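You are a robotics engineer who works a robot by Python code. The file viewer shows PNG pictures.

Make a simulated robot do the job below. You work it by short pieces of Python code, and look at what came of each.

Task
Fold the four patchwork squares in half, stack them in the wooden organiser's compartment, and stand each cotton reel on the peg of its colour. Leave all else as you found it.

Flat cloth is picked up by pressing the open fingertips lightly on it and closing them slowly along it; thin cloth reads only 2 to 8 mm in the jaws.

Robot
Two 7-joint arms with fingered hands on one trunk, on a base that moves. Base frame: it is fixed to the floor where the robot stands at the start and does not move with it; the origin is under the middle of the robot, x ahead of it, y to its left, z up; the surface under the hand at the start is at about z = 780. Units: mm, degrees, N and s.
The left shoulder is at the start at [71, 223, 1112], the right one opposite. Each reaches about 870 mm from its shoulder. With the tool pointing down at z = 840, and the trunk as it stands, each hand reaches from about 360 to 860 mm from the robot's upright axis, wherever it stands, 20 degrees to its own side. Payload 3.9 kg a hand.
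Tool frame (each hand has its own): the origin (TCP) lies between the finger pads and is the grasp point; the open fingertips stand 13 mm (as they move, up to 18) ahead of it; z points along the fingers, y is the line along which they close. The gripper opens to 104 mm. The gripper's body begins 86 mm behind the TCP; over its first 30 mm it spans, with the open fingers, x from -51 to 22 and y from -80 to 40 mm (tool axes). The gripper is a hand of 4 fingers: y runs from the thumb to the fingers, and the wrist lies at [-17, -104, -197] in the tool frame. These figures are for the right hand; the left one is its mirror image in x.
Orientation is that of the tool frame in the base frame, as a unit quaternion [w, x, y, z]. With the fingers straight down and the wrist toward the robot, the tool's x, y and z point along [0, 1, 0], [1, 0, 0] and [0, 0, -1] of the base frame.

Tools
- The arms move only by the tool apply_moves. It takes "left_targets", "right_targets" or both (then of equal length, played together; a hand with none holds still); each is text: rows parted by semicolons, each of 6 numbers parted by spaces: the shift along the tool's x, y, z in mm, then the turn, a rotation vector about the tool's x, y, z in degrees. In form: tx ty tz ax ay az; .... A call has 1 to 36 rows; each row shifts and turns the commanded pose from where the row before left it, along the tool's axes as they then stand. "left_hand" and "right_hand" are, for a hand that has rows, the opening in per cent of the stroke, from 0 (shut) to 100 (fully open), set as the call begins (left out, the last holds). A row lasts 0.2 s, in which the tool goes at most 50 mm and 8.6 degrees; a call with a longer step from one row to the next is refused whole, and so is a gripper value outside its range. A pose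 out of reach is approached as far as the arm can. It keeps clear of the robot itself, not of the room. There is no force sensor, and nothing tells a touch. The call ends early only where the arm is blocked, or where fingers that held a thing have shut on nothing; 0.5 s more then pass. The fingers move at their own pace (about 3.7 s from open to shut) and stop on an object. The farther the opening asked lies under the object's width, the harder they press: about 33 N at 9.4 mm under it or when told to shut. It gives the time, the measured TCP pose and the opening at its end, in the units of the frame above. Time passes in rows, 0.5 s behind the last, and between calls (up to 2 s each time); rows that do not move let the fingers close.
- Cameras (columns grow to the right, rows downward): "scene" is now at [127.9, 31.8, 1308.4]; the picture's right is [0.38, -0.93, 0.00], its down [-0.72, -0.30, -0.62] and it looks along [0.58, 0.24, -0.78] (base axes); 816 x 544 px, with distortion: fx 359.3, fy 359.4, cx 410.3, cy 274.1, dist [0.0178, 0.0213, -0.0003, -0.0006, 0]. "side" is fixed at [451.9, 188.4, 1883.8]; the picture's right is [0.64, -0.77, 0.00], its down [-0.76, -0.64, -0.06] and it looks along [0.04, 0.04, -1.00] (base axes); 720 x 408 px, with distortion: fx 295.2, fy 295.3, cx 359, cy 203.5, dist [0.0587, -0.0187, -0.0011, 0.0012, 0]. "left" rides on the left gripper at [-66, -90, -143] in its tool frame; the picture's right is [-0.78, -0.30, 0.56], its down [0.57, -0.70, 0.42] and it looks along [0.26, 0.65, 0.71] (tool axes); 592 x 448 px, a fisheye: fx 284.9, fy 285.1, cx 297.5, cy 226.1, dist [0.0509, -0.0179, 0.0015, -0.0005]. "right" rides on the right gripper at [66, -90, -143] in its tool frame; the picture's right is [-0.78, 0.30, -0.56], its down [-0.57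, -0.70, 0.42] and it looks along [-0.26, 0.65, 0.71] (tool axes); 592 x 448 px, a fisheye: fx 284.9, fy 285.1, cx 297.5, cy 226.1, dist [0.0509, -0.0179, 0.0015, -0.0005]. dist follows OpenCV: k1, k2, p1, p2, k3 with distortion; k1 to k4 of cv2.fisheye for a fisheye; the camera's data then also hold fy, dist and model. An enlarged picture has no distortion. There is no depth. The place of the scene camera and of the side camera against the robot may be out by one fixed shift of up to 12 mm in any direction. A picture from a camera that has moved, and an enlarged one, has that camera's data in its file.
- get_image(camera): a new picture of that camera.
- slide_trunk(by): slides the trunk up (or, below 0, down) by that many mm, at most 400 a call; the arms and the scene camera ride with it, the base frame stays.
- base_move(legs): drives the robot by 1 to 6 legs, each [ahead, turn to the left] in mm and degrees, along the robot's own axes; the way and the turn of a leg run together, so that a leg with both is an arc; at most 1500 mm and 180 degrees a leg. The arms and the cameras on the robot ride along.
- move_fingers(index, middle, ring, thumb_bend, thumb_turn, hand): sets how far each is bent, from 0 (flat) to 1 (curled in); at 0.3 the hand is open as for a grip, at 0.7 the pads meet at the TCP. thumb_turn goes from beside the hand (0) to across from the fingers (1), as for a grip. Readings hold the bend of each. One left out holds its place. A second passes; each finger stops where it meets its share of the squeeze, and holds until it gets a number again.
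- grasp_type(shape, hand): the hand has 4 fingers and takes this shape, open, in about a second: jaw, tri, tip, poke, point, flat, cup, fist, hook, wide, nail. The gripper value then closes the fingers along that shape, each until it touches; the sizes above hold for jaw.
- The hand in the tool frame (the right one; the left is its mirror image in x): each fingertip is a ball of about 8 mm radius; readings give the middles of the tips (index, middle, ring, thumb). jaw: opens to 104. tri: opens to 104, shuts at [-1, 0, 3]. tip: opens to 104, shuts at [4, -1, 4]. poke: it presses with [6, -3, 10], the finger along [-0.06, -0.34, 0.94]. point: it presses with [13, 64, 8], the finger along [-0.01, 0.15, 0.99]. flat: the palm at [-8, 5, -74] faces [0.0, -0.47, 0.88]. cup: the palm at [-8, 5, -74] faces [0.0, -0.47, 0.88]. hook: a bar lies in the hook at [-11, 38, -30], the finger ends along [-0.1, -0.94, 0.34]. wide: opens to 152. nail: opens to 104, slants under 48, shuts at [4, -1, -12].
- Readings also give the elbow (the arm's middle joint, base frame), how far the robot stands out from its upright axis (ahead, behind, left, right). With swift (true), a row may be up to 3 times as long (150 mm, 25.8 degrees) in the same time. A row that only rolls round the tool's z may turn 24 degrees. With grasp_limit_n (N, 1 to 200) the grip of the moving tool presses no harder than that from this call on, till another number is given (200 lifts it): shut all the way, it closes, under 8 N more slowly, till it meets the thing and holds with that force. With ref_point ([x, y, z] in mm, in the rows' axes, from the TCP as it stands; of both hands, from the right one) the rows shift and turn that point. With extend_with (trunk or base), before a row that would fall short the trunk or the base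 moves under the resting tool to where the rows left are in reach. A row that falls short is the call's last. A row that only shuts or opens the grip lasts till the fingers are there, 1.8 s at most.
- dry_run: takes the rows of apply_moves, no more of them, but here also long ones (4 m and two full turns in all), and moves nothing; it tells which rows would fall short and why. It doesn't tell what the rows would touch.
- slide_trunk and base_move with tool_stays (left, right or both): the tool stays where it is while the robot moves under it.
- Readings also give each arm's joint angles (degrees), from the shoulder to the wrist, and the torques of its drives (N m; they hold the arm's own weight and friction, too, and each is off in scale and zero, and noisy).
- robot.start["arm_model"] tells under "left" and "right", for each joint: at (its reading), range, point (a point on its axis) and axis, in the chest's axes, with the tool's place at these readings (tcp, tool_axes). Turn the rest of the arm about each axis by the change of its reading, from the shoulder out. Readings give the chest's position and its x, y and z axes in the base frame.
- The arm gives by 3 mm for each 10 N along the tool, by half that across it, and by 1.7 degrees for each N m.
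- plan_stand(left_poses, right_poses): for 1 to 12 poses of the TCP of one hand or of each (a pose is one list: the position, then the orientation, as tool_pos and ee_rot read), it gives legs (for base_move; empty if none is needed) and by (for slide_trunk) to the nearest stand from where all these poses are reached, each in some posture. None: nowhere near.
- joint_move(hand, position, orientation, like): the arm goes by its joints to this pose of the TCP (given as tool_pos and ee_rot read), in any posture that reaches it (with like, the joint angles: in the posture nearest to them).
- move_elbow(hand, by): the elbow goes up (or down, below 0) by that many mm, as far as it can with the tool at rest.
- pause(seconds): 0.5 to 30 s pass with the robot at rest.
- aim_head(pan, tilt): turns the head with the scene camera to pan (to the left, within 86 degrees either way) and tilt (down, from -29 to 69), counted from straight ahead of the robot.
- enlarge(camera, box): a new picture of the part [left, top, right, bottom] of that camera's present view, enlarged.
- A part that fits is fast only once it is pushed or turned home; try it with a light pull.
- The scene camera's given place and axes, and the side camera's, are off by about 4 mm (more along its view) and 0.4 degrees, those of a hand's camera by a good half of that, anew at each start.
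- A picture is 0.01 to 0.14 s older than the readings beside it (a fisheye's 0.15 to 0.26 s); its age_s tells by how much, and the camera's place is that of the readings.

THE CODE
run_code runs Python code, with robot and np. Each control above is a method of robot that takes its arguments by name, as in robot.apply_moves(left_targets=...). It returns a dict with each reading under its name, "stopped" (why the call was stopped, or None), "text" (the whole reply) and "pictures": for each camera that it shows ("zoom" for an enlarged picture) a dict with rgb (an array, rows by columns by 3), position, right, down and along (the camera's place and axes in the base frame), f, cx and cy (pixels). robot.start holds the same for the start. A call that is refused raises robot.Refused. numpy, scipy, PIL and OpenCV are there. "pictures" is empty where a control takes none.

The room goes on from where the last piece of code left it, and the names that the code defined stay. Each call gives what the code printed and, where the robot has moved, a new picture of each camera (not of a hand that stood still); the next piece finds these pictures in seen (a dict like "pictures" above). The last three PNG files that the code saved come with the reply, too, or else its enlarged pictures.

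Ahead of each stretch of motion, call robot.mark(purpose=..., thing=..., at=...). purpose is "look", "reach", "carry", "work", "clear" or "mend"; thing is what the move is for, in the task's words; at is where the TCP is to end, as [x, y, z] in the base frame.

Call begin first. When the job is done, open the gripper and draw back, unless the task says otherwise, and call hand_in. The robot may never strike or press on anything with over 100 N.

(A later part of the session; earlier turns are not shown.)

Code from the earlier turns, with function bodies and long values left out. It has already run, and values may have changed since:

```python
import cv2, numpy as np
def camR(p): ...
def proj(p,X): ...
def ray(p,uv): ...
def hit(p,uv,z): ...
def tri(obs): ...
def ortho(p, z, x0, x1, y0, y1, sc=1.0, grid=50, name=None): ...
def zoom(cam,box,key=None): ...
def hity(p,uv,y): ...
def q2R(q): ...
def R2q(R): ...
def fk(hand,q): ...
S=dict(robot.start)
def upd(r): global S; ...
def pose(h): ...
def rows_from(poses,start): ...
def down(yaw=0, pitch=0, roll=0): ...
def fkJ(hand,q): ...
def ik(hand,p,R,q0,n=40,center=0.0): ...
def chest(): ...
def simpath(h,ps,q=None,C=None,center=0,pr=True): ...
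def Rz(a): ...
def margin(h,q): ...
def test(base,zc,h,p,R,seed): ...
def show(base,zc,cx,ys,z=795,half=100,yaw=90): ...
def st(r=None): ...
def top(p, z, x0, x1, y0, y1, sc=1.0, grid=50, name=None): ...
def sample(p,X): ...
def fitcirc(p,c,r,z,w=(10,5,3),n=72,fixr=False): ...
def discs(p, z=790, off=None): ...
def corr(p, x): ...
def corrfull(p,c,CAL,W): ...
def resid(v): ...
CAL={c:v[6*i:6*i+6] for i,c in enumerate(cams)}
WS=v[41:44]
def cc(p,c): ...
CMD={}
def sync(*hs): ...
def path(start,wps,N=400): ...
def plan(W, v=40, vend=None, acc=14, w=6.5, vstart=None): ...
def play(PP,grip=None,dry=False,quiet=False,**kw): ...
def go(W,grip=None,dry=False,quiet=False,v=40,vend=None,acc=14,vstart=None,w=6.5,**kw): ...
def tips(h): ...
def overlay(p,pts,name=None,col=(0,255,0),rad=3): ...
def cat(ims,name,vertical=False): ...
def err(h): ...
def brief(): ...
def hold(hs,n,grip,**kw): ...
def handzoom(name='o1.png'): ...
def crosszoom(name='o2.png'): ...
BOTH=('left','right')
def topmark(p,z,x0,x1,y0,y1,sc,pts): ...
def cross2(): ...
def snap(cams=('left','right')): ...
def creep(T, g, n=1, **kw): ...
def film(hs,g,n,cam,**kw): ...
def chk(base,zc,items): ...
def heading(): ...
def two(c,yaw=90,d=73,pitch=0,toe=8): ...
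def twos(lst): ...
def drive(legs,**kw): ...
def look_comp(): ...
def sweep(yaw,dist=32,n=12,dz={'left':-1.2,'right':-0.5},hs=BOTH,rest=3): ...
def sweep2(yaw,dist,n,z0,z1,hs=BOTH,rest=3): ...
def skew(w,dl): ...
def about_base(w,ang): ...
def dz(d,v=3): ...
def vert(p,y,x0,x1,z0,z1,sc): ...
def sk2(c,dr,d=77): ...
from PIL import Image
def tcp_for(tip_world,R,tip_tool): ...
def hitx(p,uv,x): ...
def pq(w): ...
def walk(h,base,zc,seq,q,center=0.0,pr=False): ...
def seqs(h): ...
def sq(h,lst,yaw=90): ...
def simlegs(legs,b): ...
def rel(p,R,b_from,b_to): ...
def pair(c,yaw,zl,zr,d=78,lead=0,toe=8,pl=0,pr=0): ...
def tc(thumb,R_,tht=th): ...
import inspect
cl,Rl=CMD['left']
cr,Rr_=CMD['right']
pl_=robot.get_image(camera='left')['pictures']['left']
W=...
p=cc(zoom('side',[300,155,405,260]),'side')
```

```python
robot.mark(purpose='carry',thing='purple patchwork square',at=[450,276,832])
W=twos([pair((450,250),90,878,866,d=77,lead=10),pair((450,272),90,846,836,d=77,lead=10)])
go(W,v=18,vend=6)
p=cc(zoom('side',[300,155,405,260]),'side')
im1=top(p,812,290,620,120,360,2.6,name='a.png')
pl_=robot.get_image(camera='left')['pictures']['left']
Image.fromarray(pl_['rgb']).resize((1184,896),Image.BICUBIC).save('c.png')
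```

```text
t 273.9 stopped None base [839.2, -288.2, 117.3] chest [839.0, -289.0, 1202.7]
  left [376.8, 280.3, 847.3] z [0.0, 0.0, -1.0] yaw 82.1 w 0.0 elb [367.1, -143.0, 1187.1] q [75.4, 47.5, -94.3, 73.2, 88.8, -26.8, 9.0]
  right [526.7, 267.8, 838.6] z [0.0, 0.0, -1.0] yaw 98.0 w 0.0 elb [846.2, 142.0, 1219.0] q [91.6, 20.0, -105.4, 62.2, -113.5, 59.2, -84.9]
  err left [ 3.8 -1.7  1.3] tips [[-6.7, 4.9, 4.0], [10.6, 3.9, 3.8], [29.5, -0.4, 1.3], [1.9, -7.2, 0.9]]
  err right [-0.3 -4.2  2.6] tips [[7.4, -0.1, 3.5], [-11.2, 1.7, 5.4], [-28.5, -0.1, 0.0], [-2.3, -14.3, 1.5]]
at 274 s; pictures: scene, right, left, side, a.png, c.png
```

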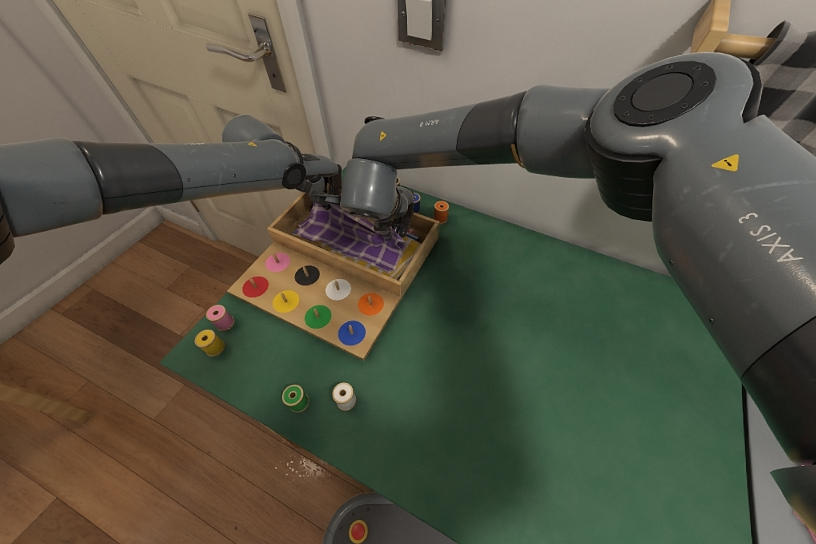

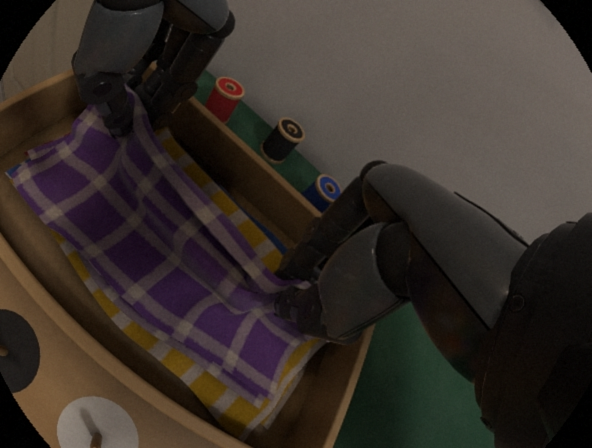

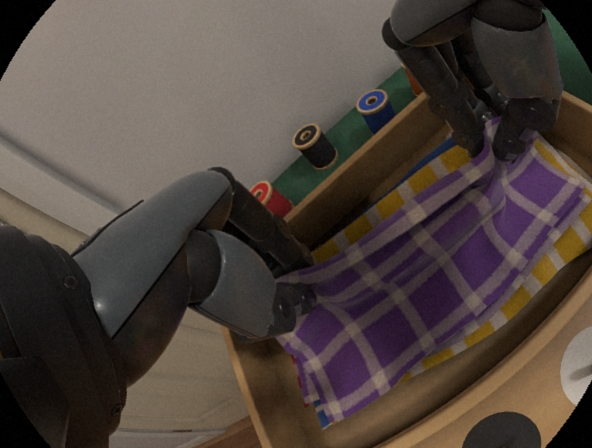

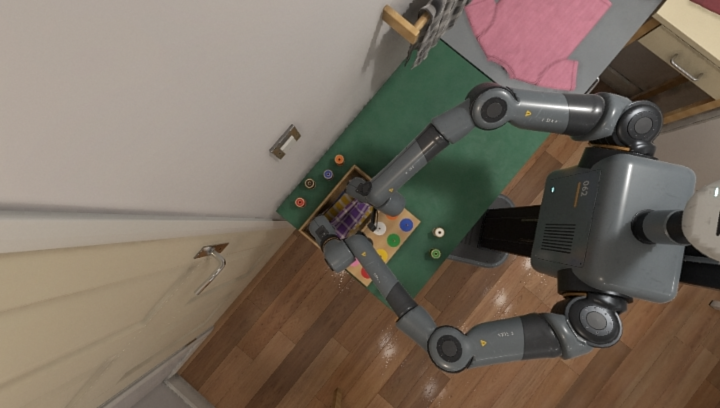

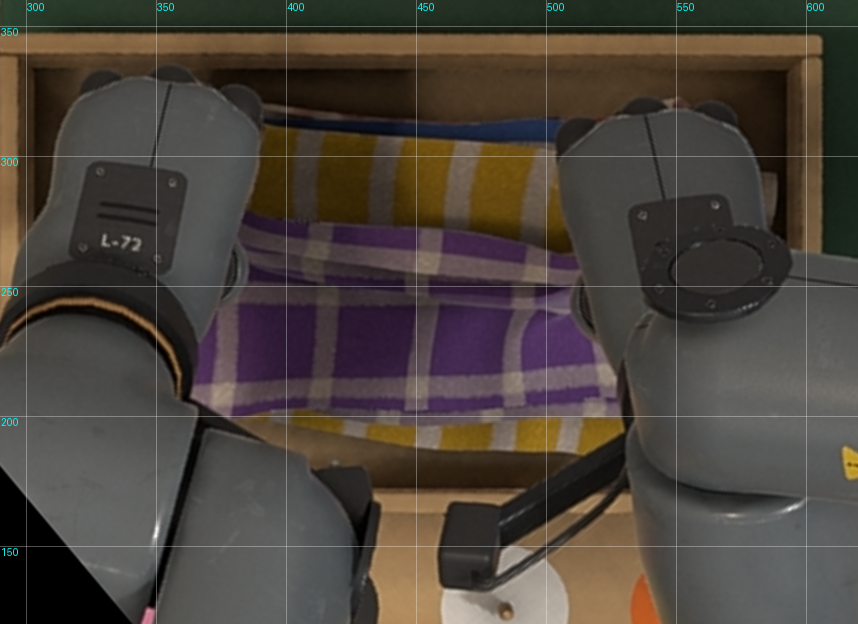

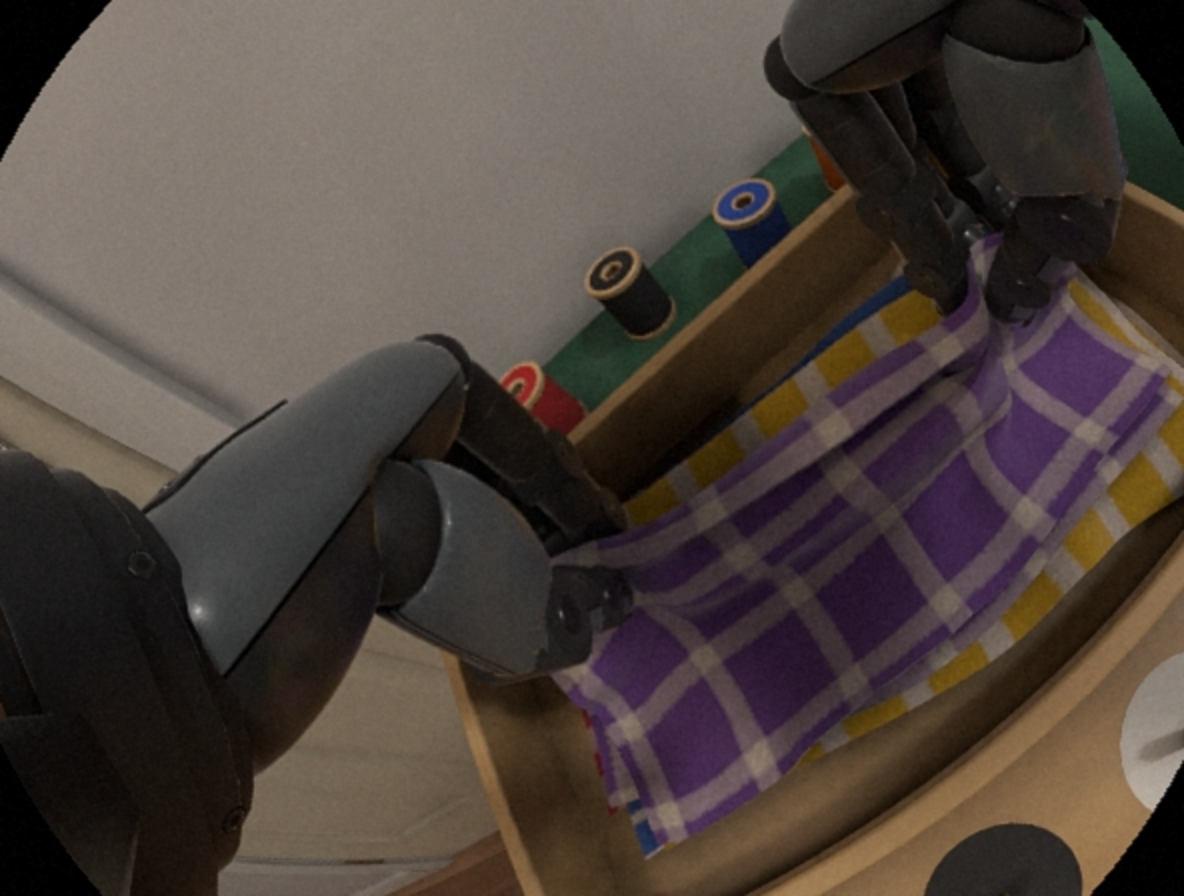

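```python
robot.mark(purpose='work',thing='purple patchwork square',at=[450,325,842])
W=twos([pair((450,275),90,833,824,d=77,lead=9)])
go(W,v=7,vend=5,quiet=True)
th0={h:np.array(S[h+'_fingertips'][3]) for h in BOTH}
T0={h:CMD[h][0]+CMD[h][1]@th0[h] for h in BOTH}
yaw={'left':82,'right':98};adv={'left':30,'right':44}
PP={h:[] for h in BOTH}
for k in range(1,13):
    for h in BOTH:
        f=min(1,k/7)
        th=th0[h]*(1-f)+np.array([0,-26,3.])*f
        R=down(yaw[h],np.interp(k,[0,4,7],[0,20,28]))
        s=np.interp(k,[0,3,11,12],[0,0.05,0.95,1])
        PP[h].append((tcp_for(T0[h]+[0,adv[h]*s,4*s+1],R,th),R))
play(PP,dry=True)
play(PP,grip=35)
print(tips('left'),tips('right'))
p=cc(zoom('side',[300,155,405,260]),'side')
im1=top(p,815,290,620,120,360,2.6,name='a.png')
pl_=robot.get_image(camera='left')['pictures']['left']
Image.fromarray(pl_['rgb']).resize((1184,896),Image.BICUBIC).save('c.png')
```

```text
rows 12 every row is in reach
left fingertips at the last pose, as now bent (base frame): [[384.0, 331.0, 853.0], [366.0, 333.0, 852.0], [348.0, 330.0, 853.0], [374.0, 321.0, 850.0]]
right fingertips at the last pose, as now bent (base frame): [[520.0, 323.0, 842.0], [538.0, 328.0, 841.0], [556.0, 326.0, 844.0], [531.0, 311.0, 836.0]]
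t 277.5 stopped None base [839.2, -288.2, 117.3] chest [838.8, -289.3, 1202.6]
  left [375.9, 325.6, 853.2] z [0.06, 0.46, -0.89] yaw 81.9 w 37.1 elb [367.9, -183.0, 1098.9] q [54.2, 45.1, -74.9, 69.2, 48.0, -1.3, 27.9]
  right [527.3, 322.5, 844.5] z [-0.06, 0.46, -0.88] yaw 97.8 w 36.8 elb [810.0, 118.1, 1213.9] q [94.3, 11.1, -117.4, 62.9, -138.7, 66.7, -57.7]
  err left [ 2.8 -2.9  1.2] tips [[-8.3, 26.7, 3.9], [11.2, 26.6, 2.3], [32.4, 26.6, 0.7], [0.2, -26.8, 2.5]]
  err right [-1.  -4.   2.1] tips [[9.3, 25.1, 3.5], [-11.0, 26.9, 3.8], [-31.7, 26.1, -0.3], [-0.1, -26.8, 3.6]]
[[387.7 349.6 862.1]
 [368.3 351.5 863.5]
 [347.2 353.8 865. ]
 [372.5 303.3 838.5]] [[514.9 344.8 853.1]
 [534.7 349.3 853.7]
 [555.6 349.5 856.9]
 [530.4 300.7 828.8]]
at 278 s; pictures: scene, right, left, side, a.png, c.png
```

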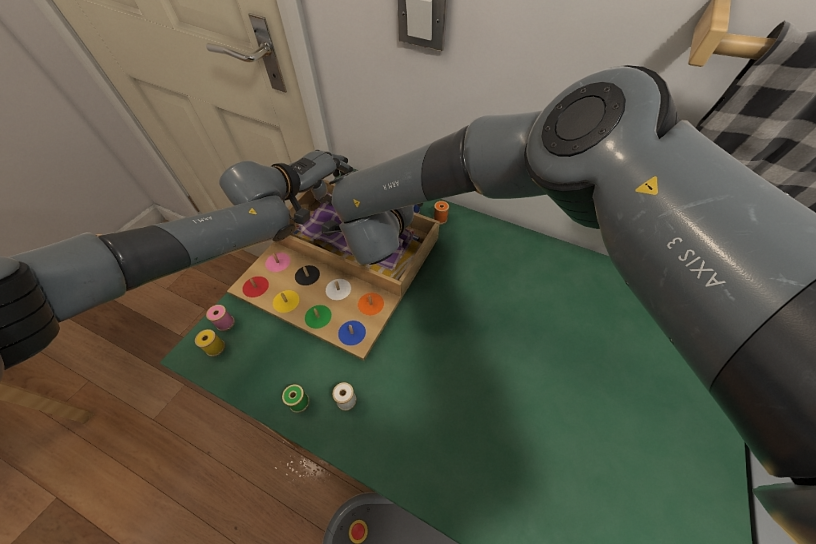

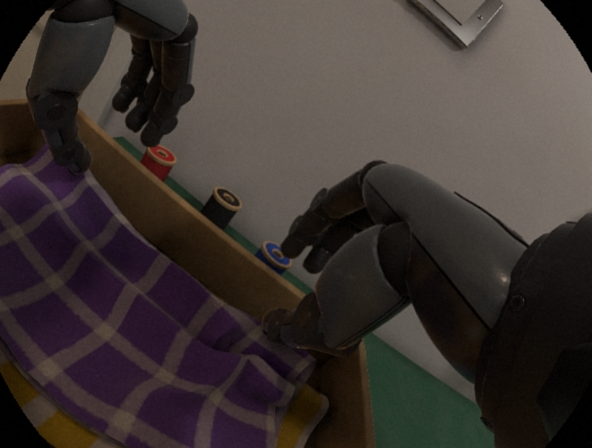

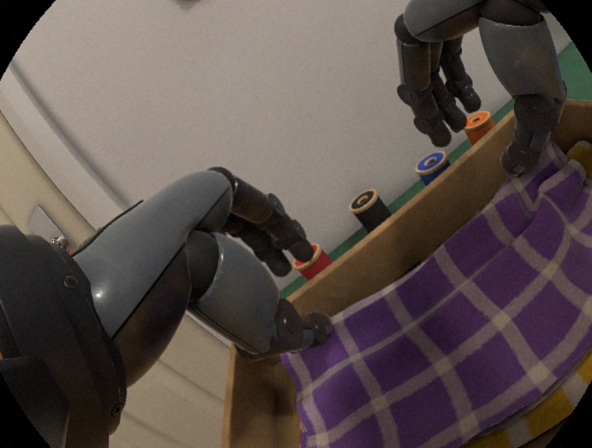

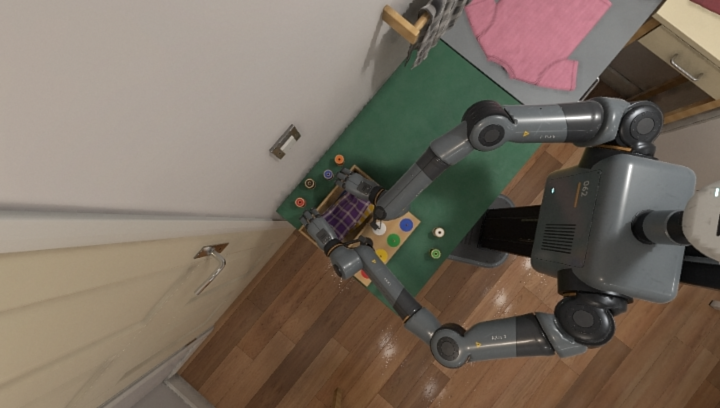

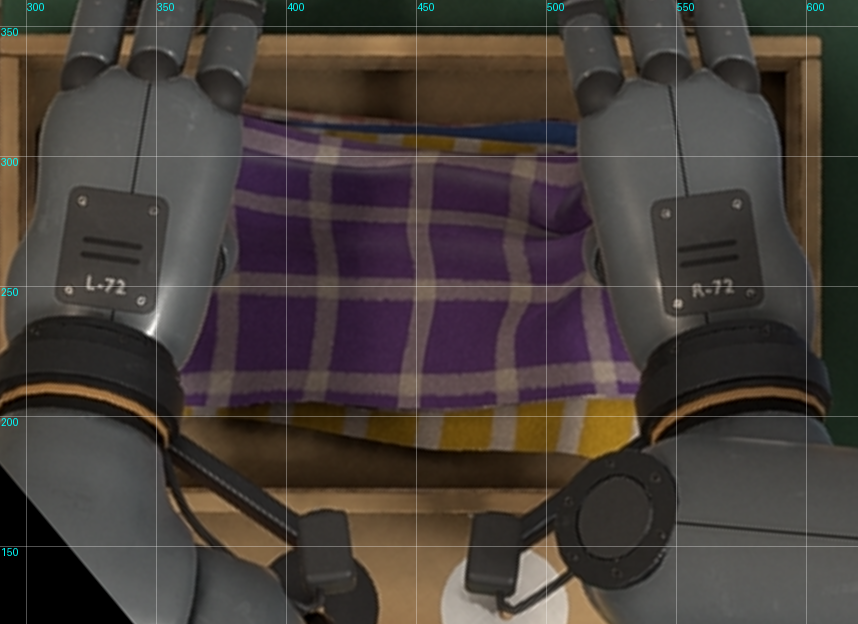

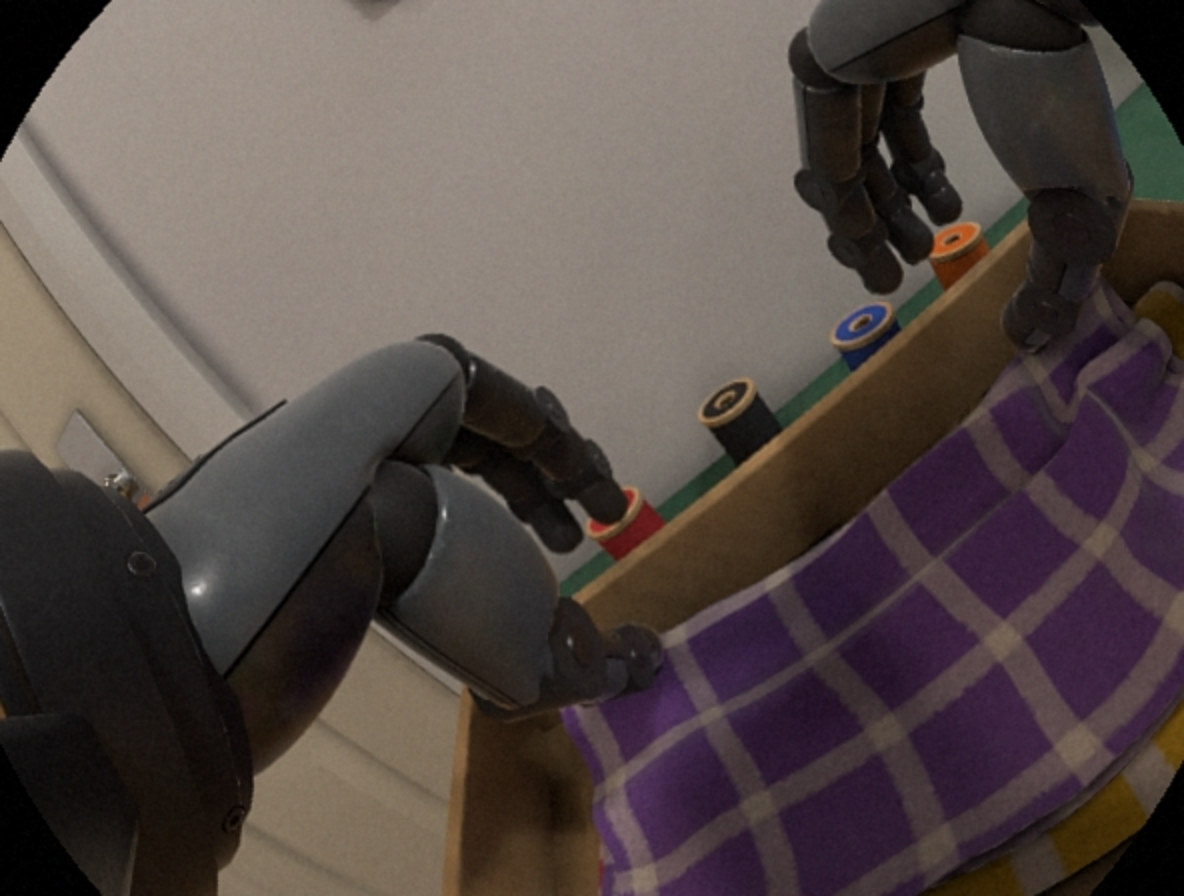

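```python
pr_=robot.get_image(camera='right')['pictures']['right']
im=pr_['rgb'][230:448,100:400].astype(float)
Image.fromarray(np.clip(im*2.0,0,255).astype('uint8')).resize((1200,872),Image.BICUBIC).save('b.png')
pl_=robot.get_image(camera='left')['pictures']['left']
im=pl_['rgb'][100:330,420:592].astype(float)
Image.fromarray(np.clip(im*1.5,0,255).astype('uint8')).resize((688,920),Image.BICUBIC).save('c.png')
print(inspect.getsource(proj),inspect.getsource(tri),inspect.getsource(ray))
```

```text
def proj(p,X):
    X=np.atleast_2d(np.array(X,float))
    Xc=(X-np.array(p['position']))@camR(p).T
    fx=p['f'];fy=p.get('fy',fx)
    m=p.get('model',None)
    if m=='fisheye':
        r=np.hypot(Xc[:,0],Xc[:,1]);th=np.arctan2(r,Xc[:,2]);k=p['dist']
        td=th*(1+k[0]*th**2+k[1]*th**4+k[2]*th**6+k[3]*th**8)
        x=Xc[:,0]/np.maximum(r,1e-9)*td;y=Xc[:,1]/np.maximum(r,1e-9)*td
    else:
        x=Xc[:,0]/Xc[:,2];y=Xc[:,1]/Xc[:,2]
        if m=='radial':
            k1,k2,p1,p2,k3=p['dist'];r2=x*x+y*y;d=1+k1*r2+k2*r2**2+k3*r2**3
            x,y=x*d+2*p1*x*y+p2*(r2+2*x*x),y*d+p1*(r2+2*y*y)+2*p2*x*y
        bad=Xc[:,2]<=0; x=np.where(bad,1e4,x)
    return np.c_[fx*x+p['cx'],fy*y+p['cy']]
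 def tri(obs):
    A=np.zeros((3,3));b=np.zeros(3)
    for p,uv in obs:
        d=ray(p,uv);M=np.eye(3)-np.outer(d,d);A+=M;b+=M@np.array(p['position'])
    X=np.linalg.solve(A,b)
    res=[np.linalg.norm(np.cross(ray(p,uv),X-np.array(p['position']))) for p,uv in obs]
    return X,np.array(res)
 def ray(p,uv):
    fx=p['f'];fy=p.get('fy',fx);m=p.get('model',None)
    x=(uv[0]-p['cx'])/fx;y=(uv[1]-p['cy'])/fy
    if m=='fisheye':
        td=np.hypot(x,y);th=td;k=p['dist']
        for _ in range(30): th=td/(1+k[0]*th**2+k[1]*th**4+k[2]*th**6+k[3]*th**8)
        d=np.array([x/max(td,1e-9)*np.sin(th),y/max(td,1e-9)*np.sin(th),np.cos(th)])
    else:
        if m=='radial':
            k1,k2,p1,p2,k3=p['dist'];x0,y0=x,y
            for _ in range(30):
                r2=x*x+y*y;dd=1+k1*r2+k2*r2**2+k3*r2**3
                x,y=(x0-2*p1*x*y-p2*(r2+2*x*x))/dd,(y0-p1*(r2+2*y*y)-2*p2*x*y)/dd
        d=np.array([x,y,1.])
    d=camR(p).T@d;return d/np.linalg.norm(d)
at 278 s; pictures: b.png, c.png
```

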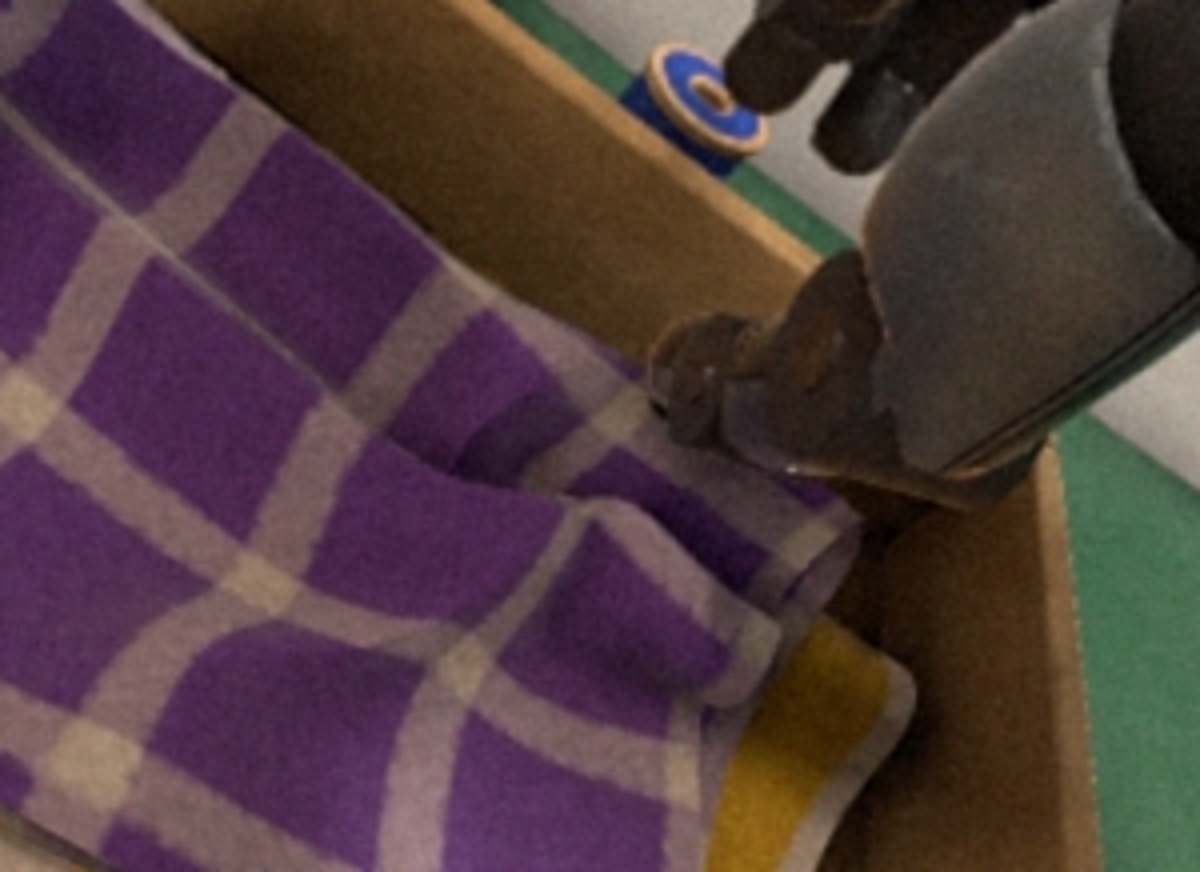

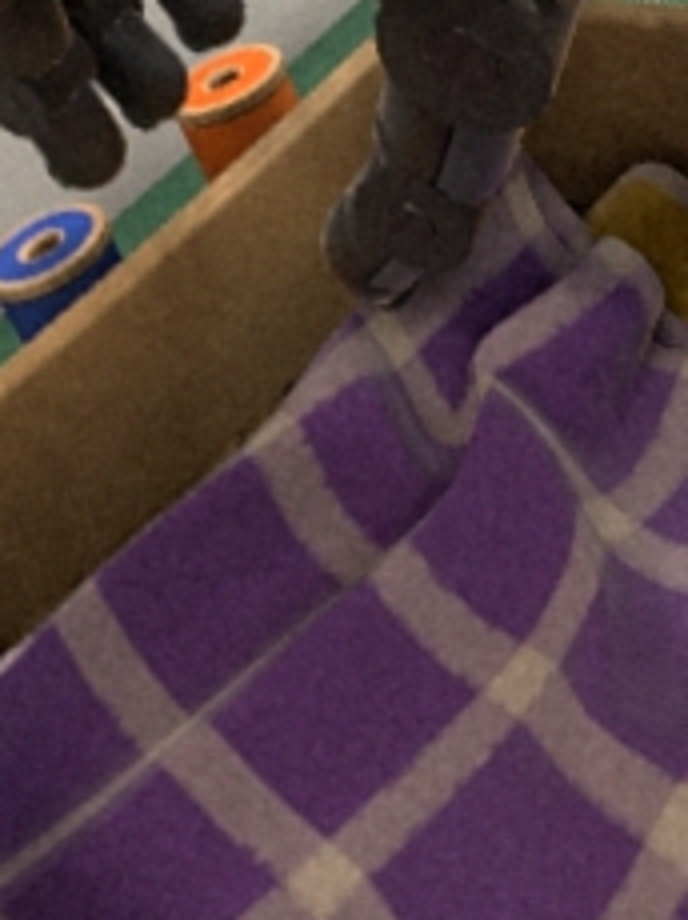

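```python
pl2=dict(pl_);pl2['position']=list(np.array(pl_['position'])-np.array([1,1,8]))
def rl(a,b): 
    X,r=tri([(pr_,(a[0]/4+100,a[1]/4+230)),(pl2,(b[0]/4+420,b[1]/4+100))]);return X,r
for n,a,b in [('s4v6',(620,415),(392,340)),('humpv6',(585,512),(490,380)),('s2v6',(465,665),(610,520)),('s4v7',(810,545),(545,245)),('humpv7',(755,640),(630,255)),('s2v5',(258,582),(520,680)),('s3v5',(340,405),(375,570)),('s4v5',(468,280),(270,435)),('s2v4',(20,405),(325,875))]:
    print(n,*rl(a,b))
print('thumb in right cam',proj(pr_,tips('right')[3])[0], (proj(pr_,tips('right')[3])[0]-[100,230])*4,(proj(pl2,tips('right')[3])[0]-[420,100])*4)
```

```text
s4v6 [528.  305.8 806.6] [0.9 0.9]
humpv6 [528.5 285.  804.8] [0.8 0.8]
s2v6 [525.  260.9 789.2] [0.8 0.8]
s4v7 [569.4 304.5 801.3] [3. 3.]
humpv7 [556.6 273.4 812.1] [0.2 0.2]
s2v5 [494.3 254.6 788.6] [1.3 1.3]
s3v5 [489.8 277.1 802.7] [1. 1.]
s4v5 [494.5 300.4 815.6] [0.8 0.8]
s2v4 [455.1 254.6 787.9] [1.7 1.7]
thumb in right cam [277.9 321. ] [711.5 363.9] [388.  231.6]
at 278 s; pictures: none, as the robot has not moved
```

```python
p=cc(zoom('side',[330,160,400,230]),'side')
im1=top(p,815,440,600,190,340,6,grid=10,name='a.png')
def rs(a,xy):
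    X,r=tri([(pr_,(a[0]/4+100,a[1]/4+230)),(p,proj(p,[xy[0],xy[1],815])[0])]);return X,r
for n,a,b in [('s2v6',(465,665),(519,250)),('s2v5',(258,582),(486,249)),('s4v5',(468,280),(491,296)),('s2v4',(20,405),(452,248)),('s1v5',(92,762),(486,213))]:
    print(n,*rs(a,b))
for n,a in [('s4v6',(620,415)),('humpv6',(585,512)),('s4v7',(810,545)),('humpv7',(755,640)),('crease end',(855,520)),('yellow corner',(905,680))]:
    print(n,[hit(pr_,(a[0]/4+100,a[1]/4+230),z).round(0).tolist() for z in (805,810,815,820,825)])
```

```text
s2v6 [520.  250.4 803.9] [0.3 0.3]
s2v5 [490.1 249.5 795. ] [3.6 3.6]
s4v5 [492.5 295.5 818.9] [1.6 1.6]
s2v4 [453.9 249.8 791.4] [2.1 2.1]
s1v5 [487.1 213.1 802.9] [0.8 0.8]
s4v6 [[528.0, 306.0, 805.0], [526.0, 301.0, 810.0], [525.0, 295.0, 815.0], [523.0, 290.0, 820.0], [521.0, 284.0, 825.0]]
humpv6 [[528.0, 284.0, 805.0], [526.0, 279.0, 810.0], [524.0, 274.0, 815.0], [523.0, 270.0, 820.0], [521.0, 265.0, 825.0]]
s4v7 [[569.0, 305.0, 805.0], [565.0, 299.0, 810.0], [562.0, 294.0, 815.0], [558.0, 288.0, 820.0], [555.0, 283.0, 825.0]]
humpv7 [[561.0, 280.0, 805.0], [558.0, 275.0, 810.0], [555.0, 271.0, 815.0], [552.0, 266.0, 820.0], [548.0, 262.0, 825.0]]
crease end [[578.0, 317.0, 805.0], [574.0, 311.0, 810.0], [570.0, 305.0, 815.0], [567.0, 299.0, 820.0], [563.0, 293.0, 825.0]]
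yellow corner [[592.0, 288.0, 805.0], [587.0, 283.0, 810.0], [583.0, 278.0, 815.0], [579.0, 274.0, 820.0], [574.0, 269.0, 825.0]]
at 278 s; pictures: a.png
```

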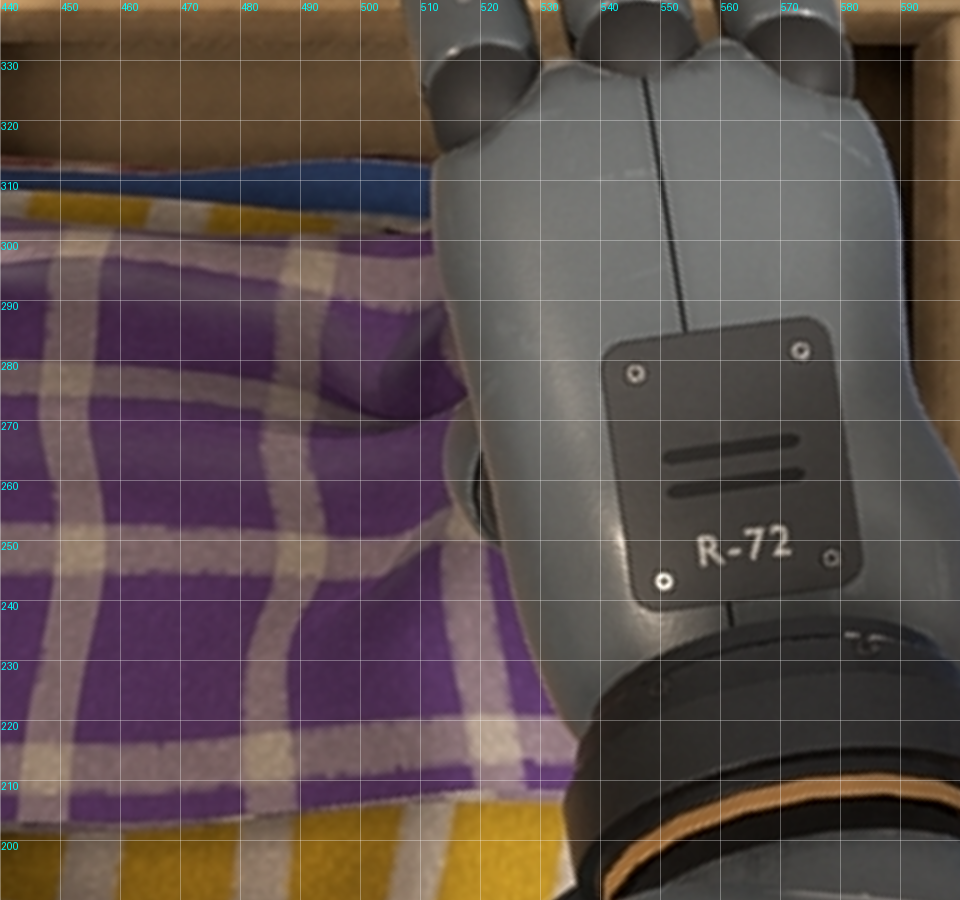

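```python
robot.mark(purpose='work',thing='purple patchwork square',at=[528,325,836])
th=np.array(S['right_fingertips'][3]);e=err('right');R=down(98,36)
Wr=[(tcp_for(np.array(t)-e,Rk,th),Rk) for t,Rk in [((531,289,829),down(98,33)),((532,286,815),R),((532,295,814),R),((532,304,814.5),R)]]
cl,Rl=CMD['left']
Wl=[(cl+[0,0,12*k],Rl) for k in range(1,5)]
go({'left':Wl,'right':Wr},dry=True,v=8,vend=4)
go({'left':Wl,'right':Wr},v=8,vend=4)
print(tips('right'))
pr_=robot.get_image(camera='right')['pictures']['right']
im=pr_['rgb'][230:448,100:400].astype(float)
Image.fromarray(np.clip(im*2.0,0,255).astype('uint8')).resize((900,654),Image.BICUBIC).save('b.png')
p=cc(zoom('side',[300,155,405,260]),'side')
im1=top(p,808,290,620,120,360,2.6,name='a.png')
```

```text
rows 7 every row is in reach
left fingertips at the last pose, as now bent (base frame): [[389.0, 349.0, 910.0], [369.0, 352.0, 911.0], [348.0, 354.0, 914.0], [373.0, 304.0, 886.0]]
right fingertips at the last pose, as now bent (base frame): [[517.0, 345.0, 845.0], [537.0, 348.0, 845.0], [558.0, 348.0, 848.0], [532.0, 303.0, 815.0]]
t 279.3 stopped None base [839.2, -288.2, 117.3] chest [838.9, -289.3, 1202.6]
  left [375.6, 325.6, 900.8] z [0.06, 0.46, -0.89] yaw 81.9 w 37.1 elb [354.1, -191.0, 1124.8] q [57.4, 50.3, -74.7, 76.2, 49.1, -5.4, 30.0]
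  right [529.6, 322.9, 832.6] z [-0.08, 0.58, -0.81] yaw 97.9 w 36.8 elb [796.0, 104.1, 1193.4] q [91.9, 6.0, -121.4, 60.6, -145.3, 72.1, -50.5]
  err left [ 2.5 -2.9  0.8] tips [[-8.3, 26.7, 3.9], [11.2, 26.6, 2.3], [32.4, 26.6, 0.7], [0.2, -26.8, 2.5]]
  err right [-0.5 -4.5  1.6] tips [[9.3, 25.1, 3.5], [-11.0, 26.9, 3.8], [-31.7, 26.1, -0.3], [-0.1, -26.8, 3.6]]
[[517.3 343.8 844.5]
 [537.2 348.2 845.3]
 [558.1 348.  848.1]
 [532.4 303.5 813.9]]
at 279 s; pictures: scene, right, left, side, b.png, a.png
```

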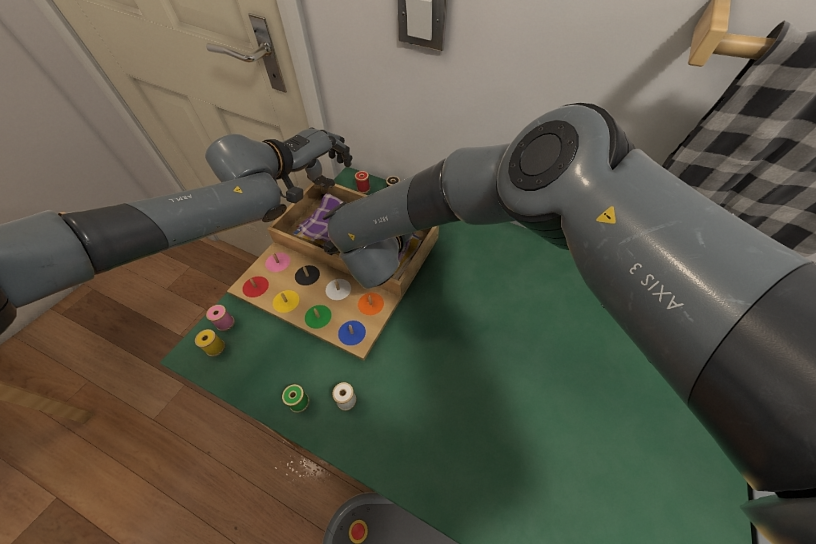

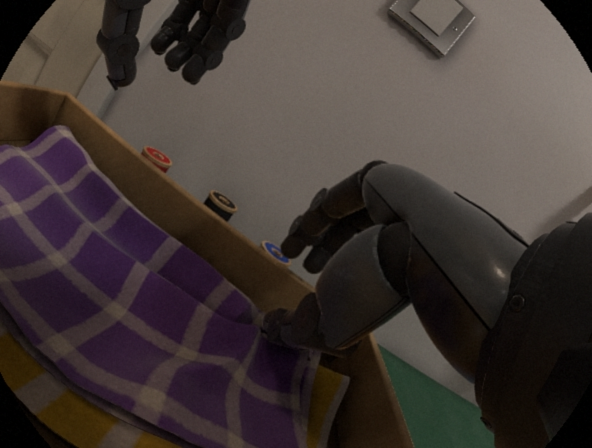

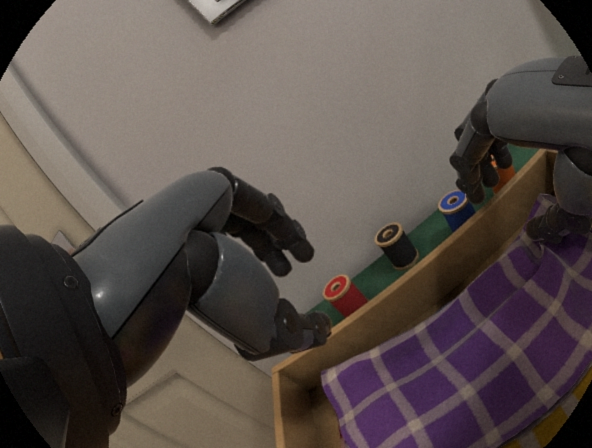

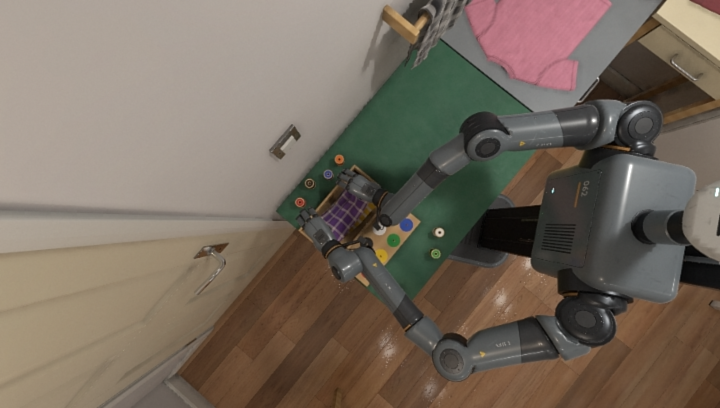

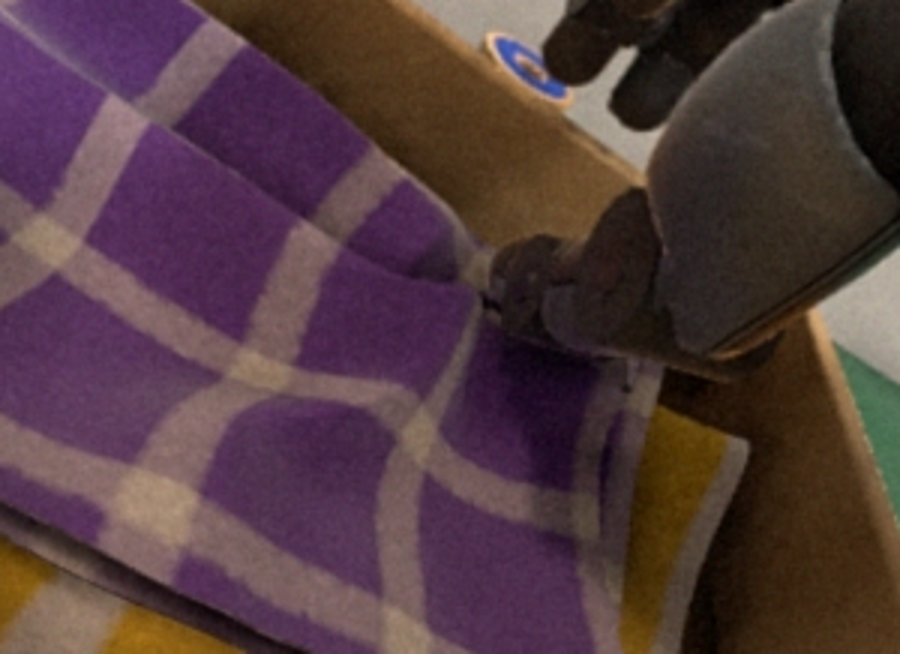

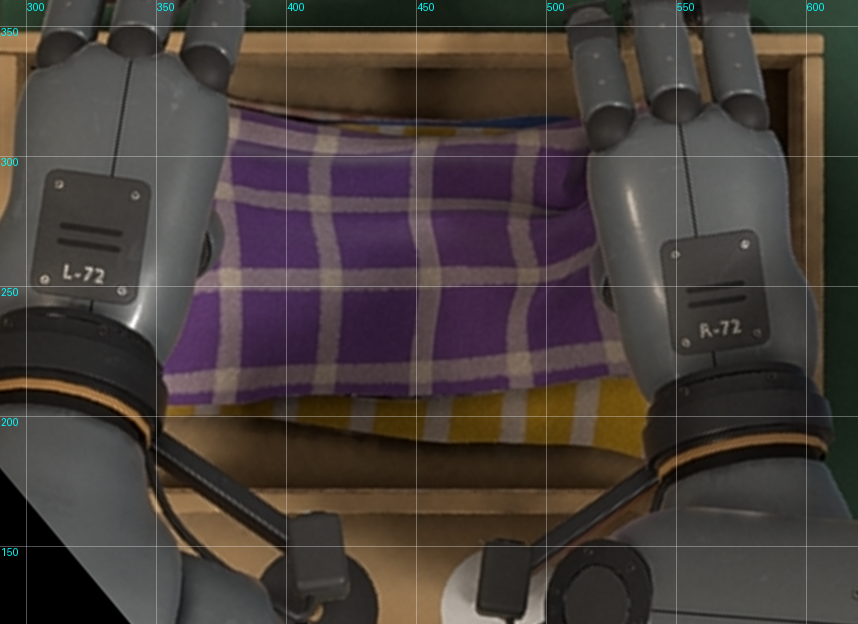

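```python
import cv2
from PIL import ImageDraw
def planeview(p,o,ex,ey,a0,a1,b0,b1,sc=5,grid=10,gain=1.0):
    A,Bv=np.meshgrid(np.arange(a0,a1,1/sc),np.arange(b0,b1,1/sc))
    X=np.array(o)+A.reshape(-1,1)*np.array(ex)+Bv.reshape(-1,1)*np.array(ey)
    uv=proj(p,X).astype('float32').reshape(A.shape+(2,))
    im=cv2.remap(p['rgb'],uv[...,0],uv[...,1],cv2.INTER_CUBIC)
    im=Image.fromarray(np.clip(im.astype(float)*gain,0,255).astype('uint8'));d=ImageDraw.Draw(im,'RGBA')
    if grid:
        for a in np.arange(np.ceil(a0/grid)*grid,a1,grid): d.line([((a-a0)*sc,0),((a-a0)*sc,im.height)],fill=(255,255,255,50));d.text(((a-a0)*sc+2,2),'%d'%a,fill=(0,255,255))
        for b in np.arange(np.ceil(b0/grid)*grid,b1,grid): d.line([(0,(b-b0)*sc),(im.width,(b-b0)*sc)],fill=(255,255,255,50));d.text((2,(b-b0)*sc+2),'%d'%b,fill=(0,255,255))
    return im
Rr0=down(97.8,27.7);o=np.array([527.3,322.5,844.5])+Rr0[:,0]*6
i1=planeview(pl2,o,Rr0[:,1],Rr0[:,2],-80,80,-90,25,gain=1.5)
i1.save('a.png')
ps=cc(zoom('side',[285,145,355,215]),'side')
top(ps,819,340,620,350,480,4,grid=10,name='b.png')
ps2=cc(zoom('side',[372,215,457,305]),'side')
top(ps2,819,300,650,-130,10,3.4,grid=10,name='c.png')
```

```text
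at 279 s; pictures: a.png, b.png, c.png
```

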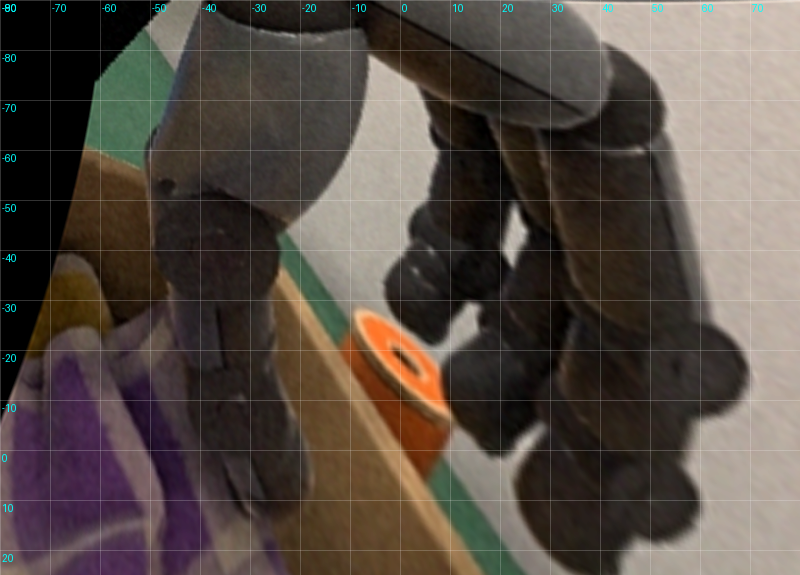

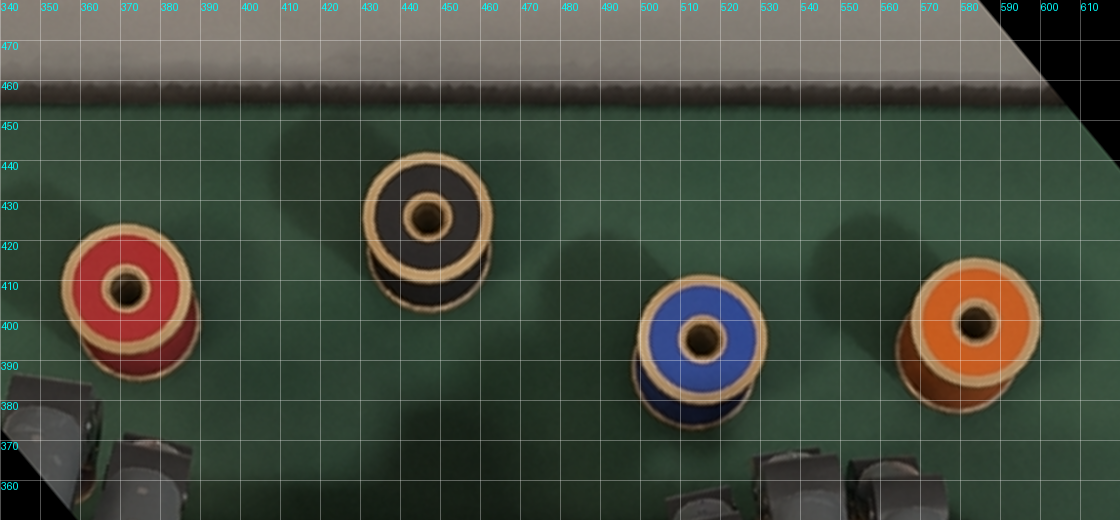

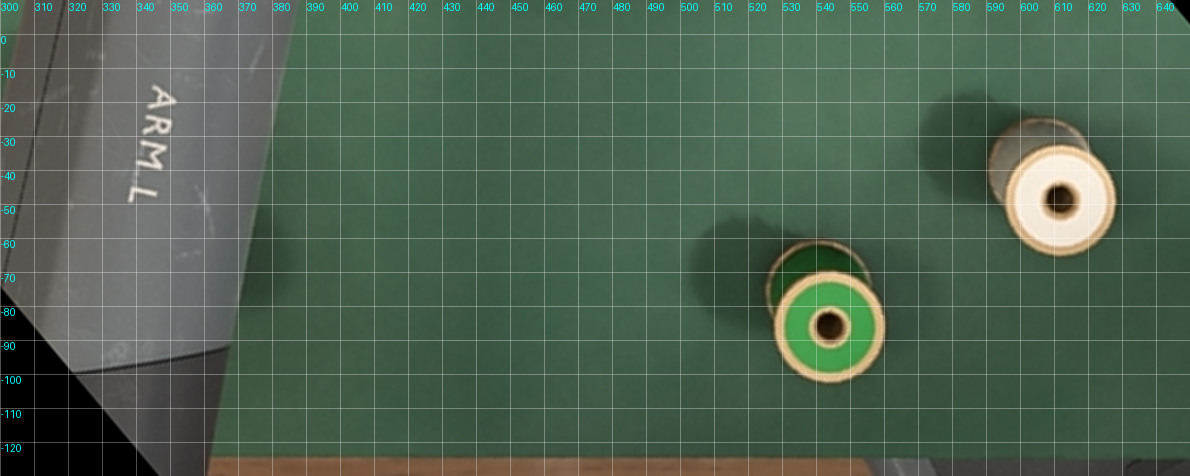

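```python
REEL={}
for n,g,pp in [('red',(371.4,408.4),ps),('black',(446.4,425.7),ps),('blue',(515.5,395.4),ps),('orange',(584,400.2),ps),('white',(612.1,-48.8),ps2),('green',(544,-86),ps2)]:
    f=fitcirc(pp,g,16.2,819,w=(1.5,1.2));f2=fitcirc(pp,g,4.4,819,w=(1,0.8))
    REEL[n]=f[0][:2];print(n,f[0].round(2),round(f[1],2),round(f[2],2),f2[0].round(2),round(f2[1],2))
sc=robot.get_image(camera='scene')['pictures']['scene']
zs_=cc(zoom('scene',[185,255,305,365]),'scene')
Image.fromarray(zs_['rgb']).save('a.png')
zs2=cc(zoom('scene',[270,280,390,425]),'scene')
Image.fromarray(zs2['rgb']).save('b.png')
pz=cc(zoom('side',[365,205,425,265]),'side')
top(pz,817,440,600,10,160,6,grid=10,name='c.png')
print(CAL,WS)
```

```text
red [371.4 407.9 819. ] 16.2 1.0 [371.6 407.8 819. ] 4.18
black [446.9 425.7 819. ] 16.23 1.0 [446.8 425.4 819. ] 4.2
blue [515.5 395.2 819. ] 16.16 1.0 [515.6 395.  819. ] 4.19
orange [583.8 399.5 819. ] 16.13 1.0 [584.  399.5 819. ] 4.21
white [611.8 -48.8 819. ] 16.1 1.0 [611.9 -48.6 819. ] 4.24
green [543.9 -86.  819. ] 16.17 1.0 [544.  -85.8 819. ] 4.12
{'scene': array([ 1.3, -1.7,  9.7, -0.1, -0.4, -0.3]), 'side': array([-0.4, -0.4, -4.5, -0.1,  0.1, -0.2]), 'left': array([ 0.5,  0.8,  1.7,  0.4,  0. , -0. ]), 'right': array([ 1.2, -0.7, -1. , -0.4, -0.1, -0.2])} [6.6 7.9 1.1]
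at 279 s; pictures: a.png, b.png, c.png
```

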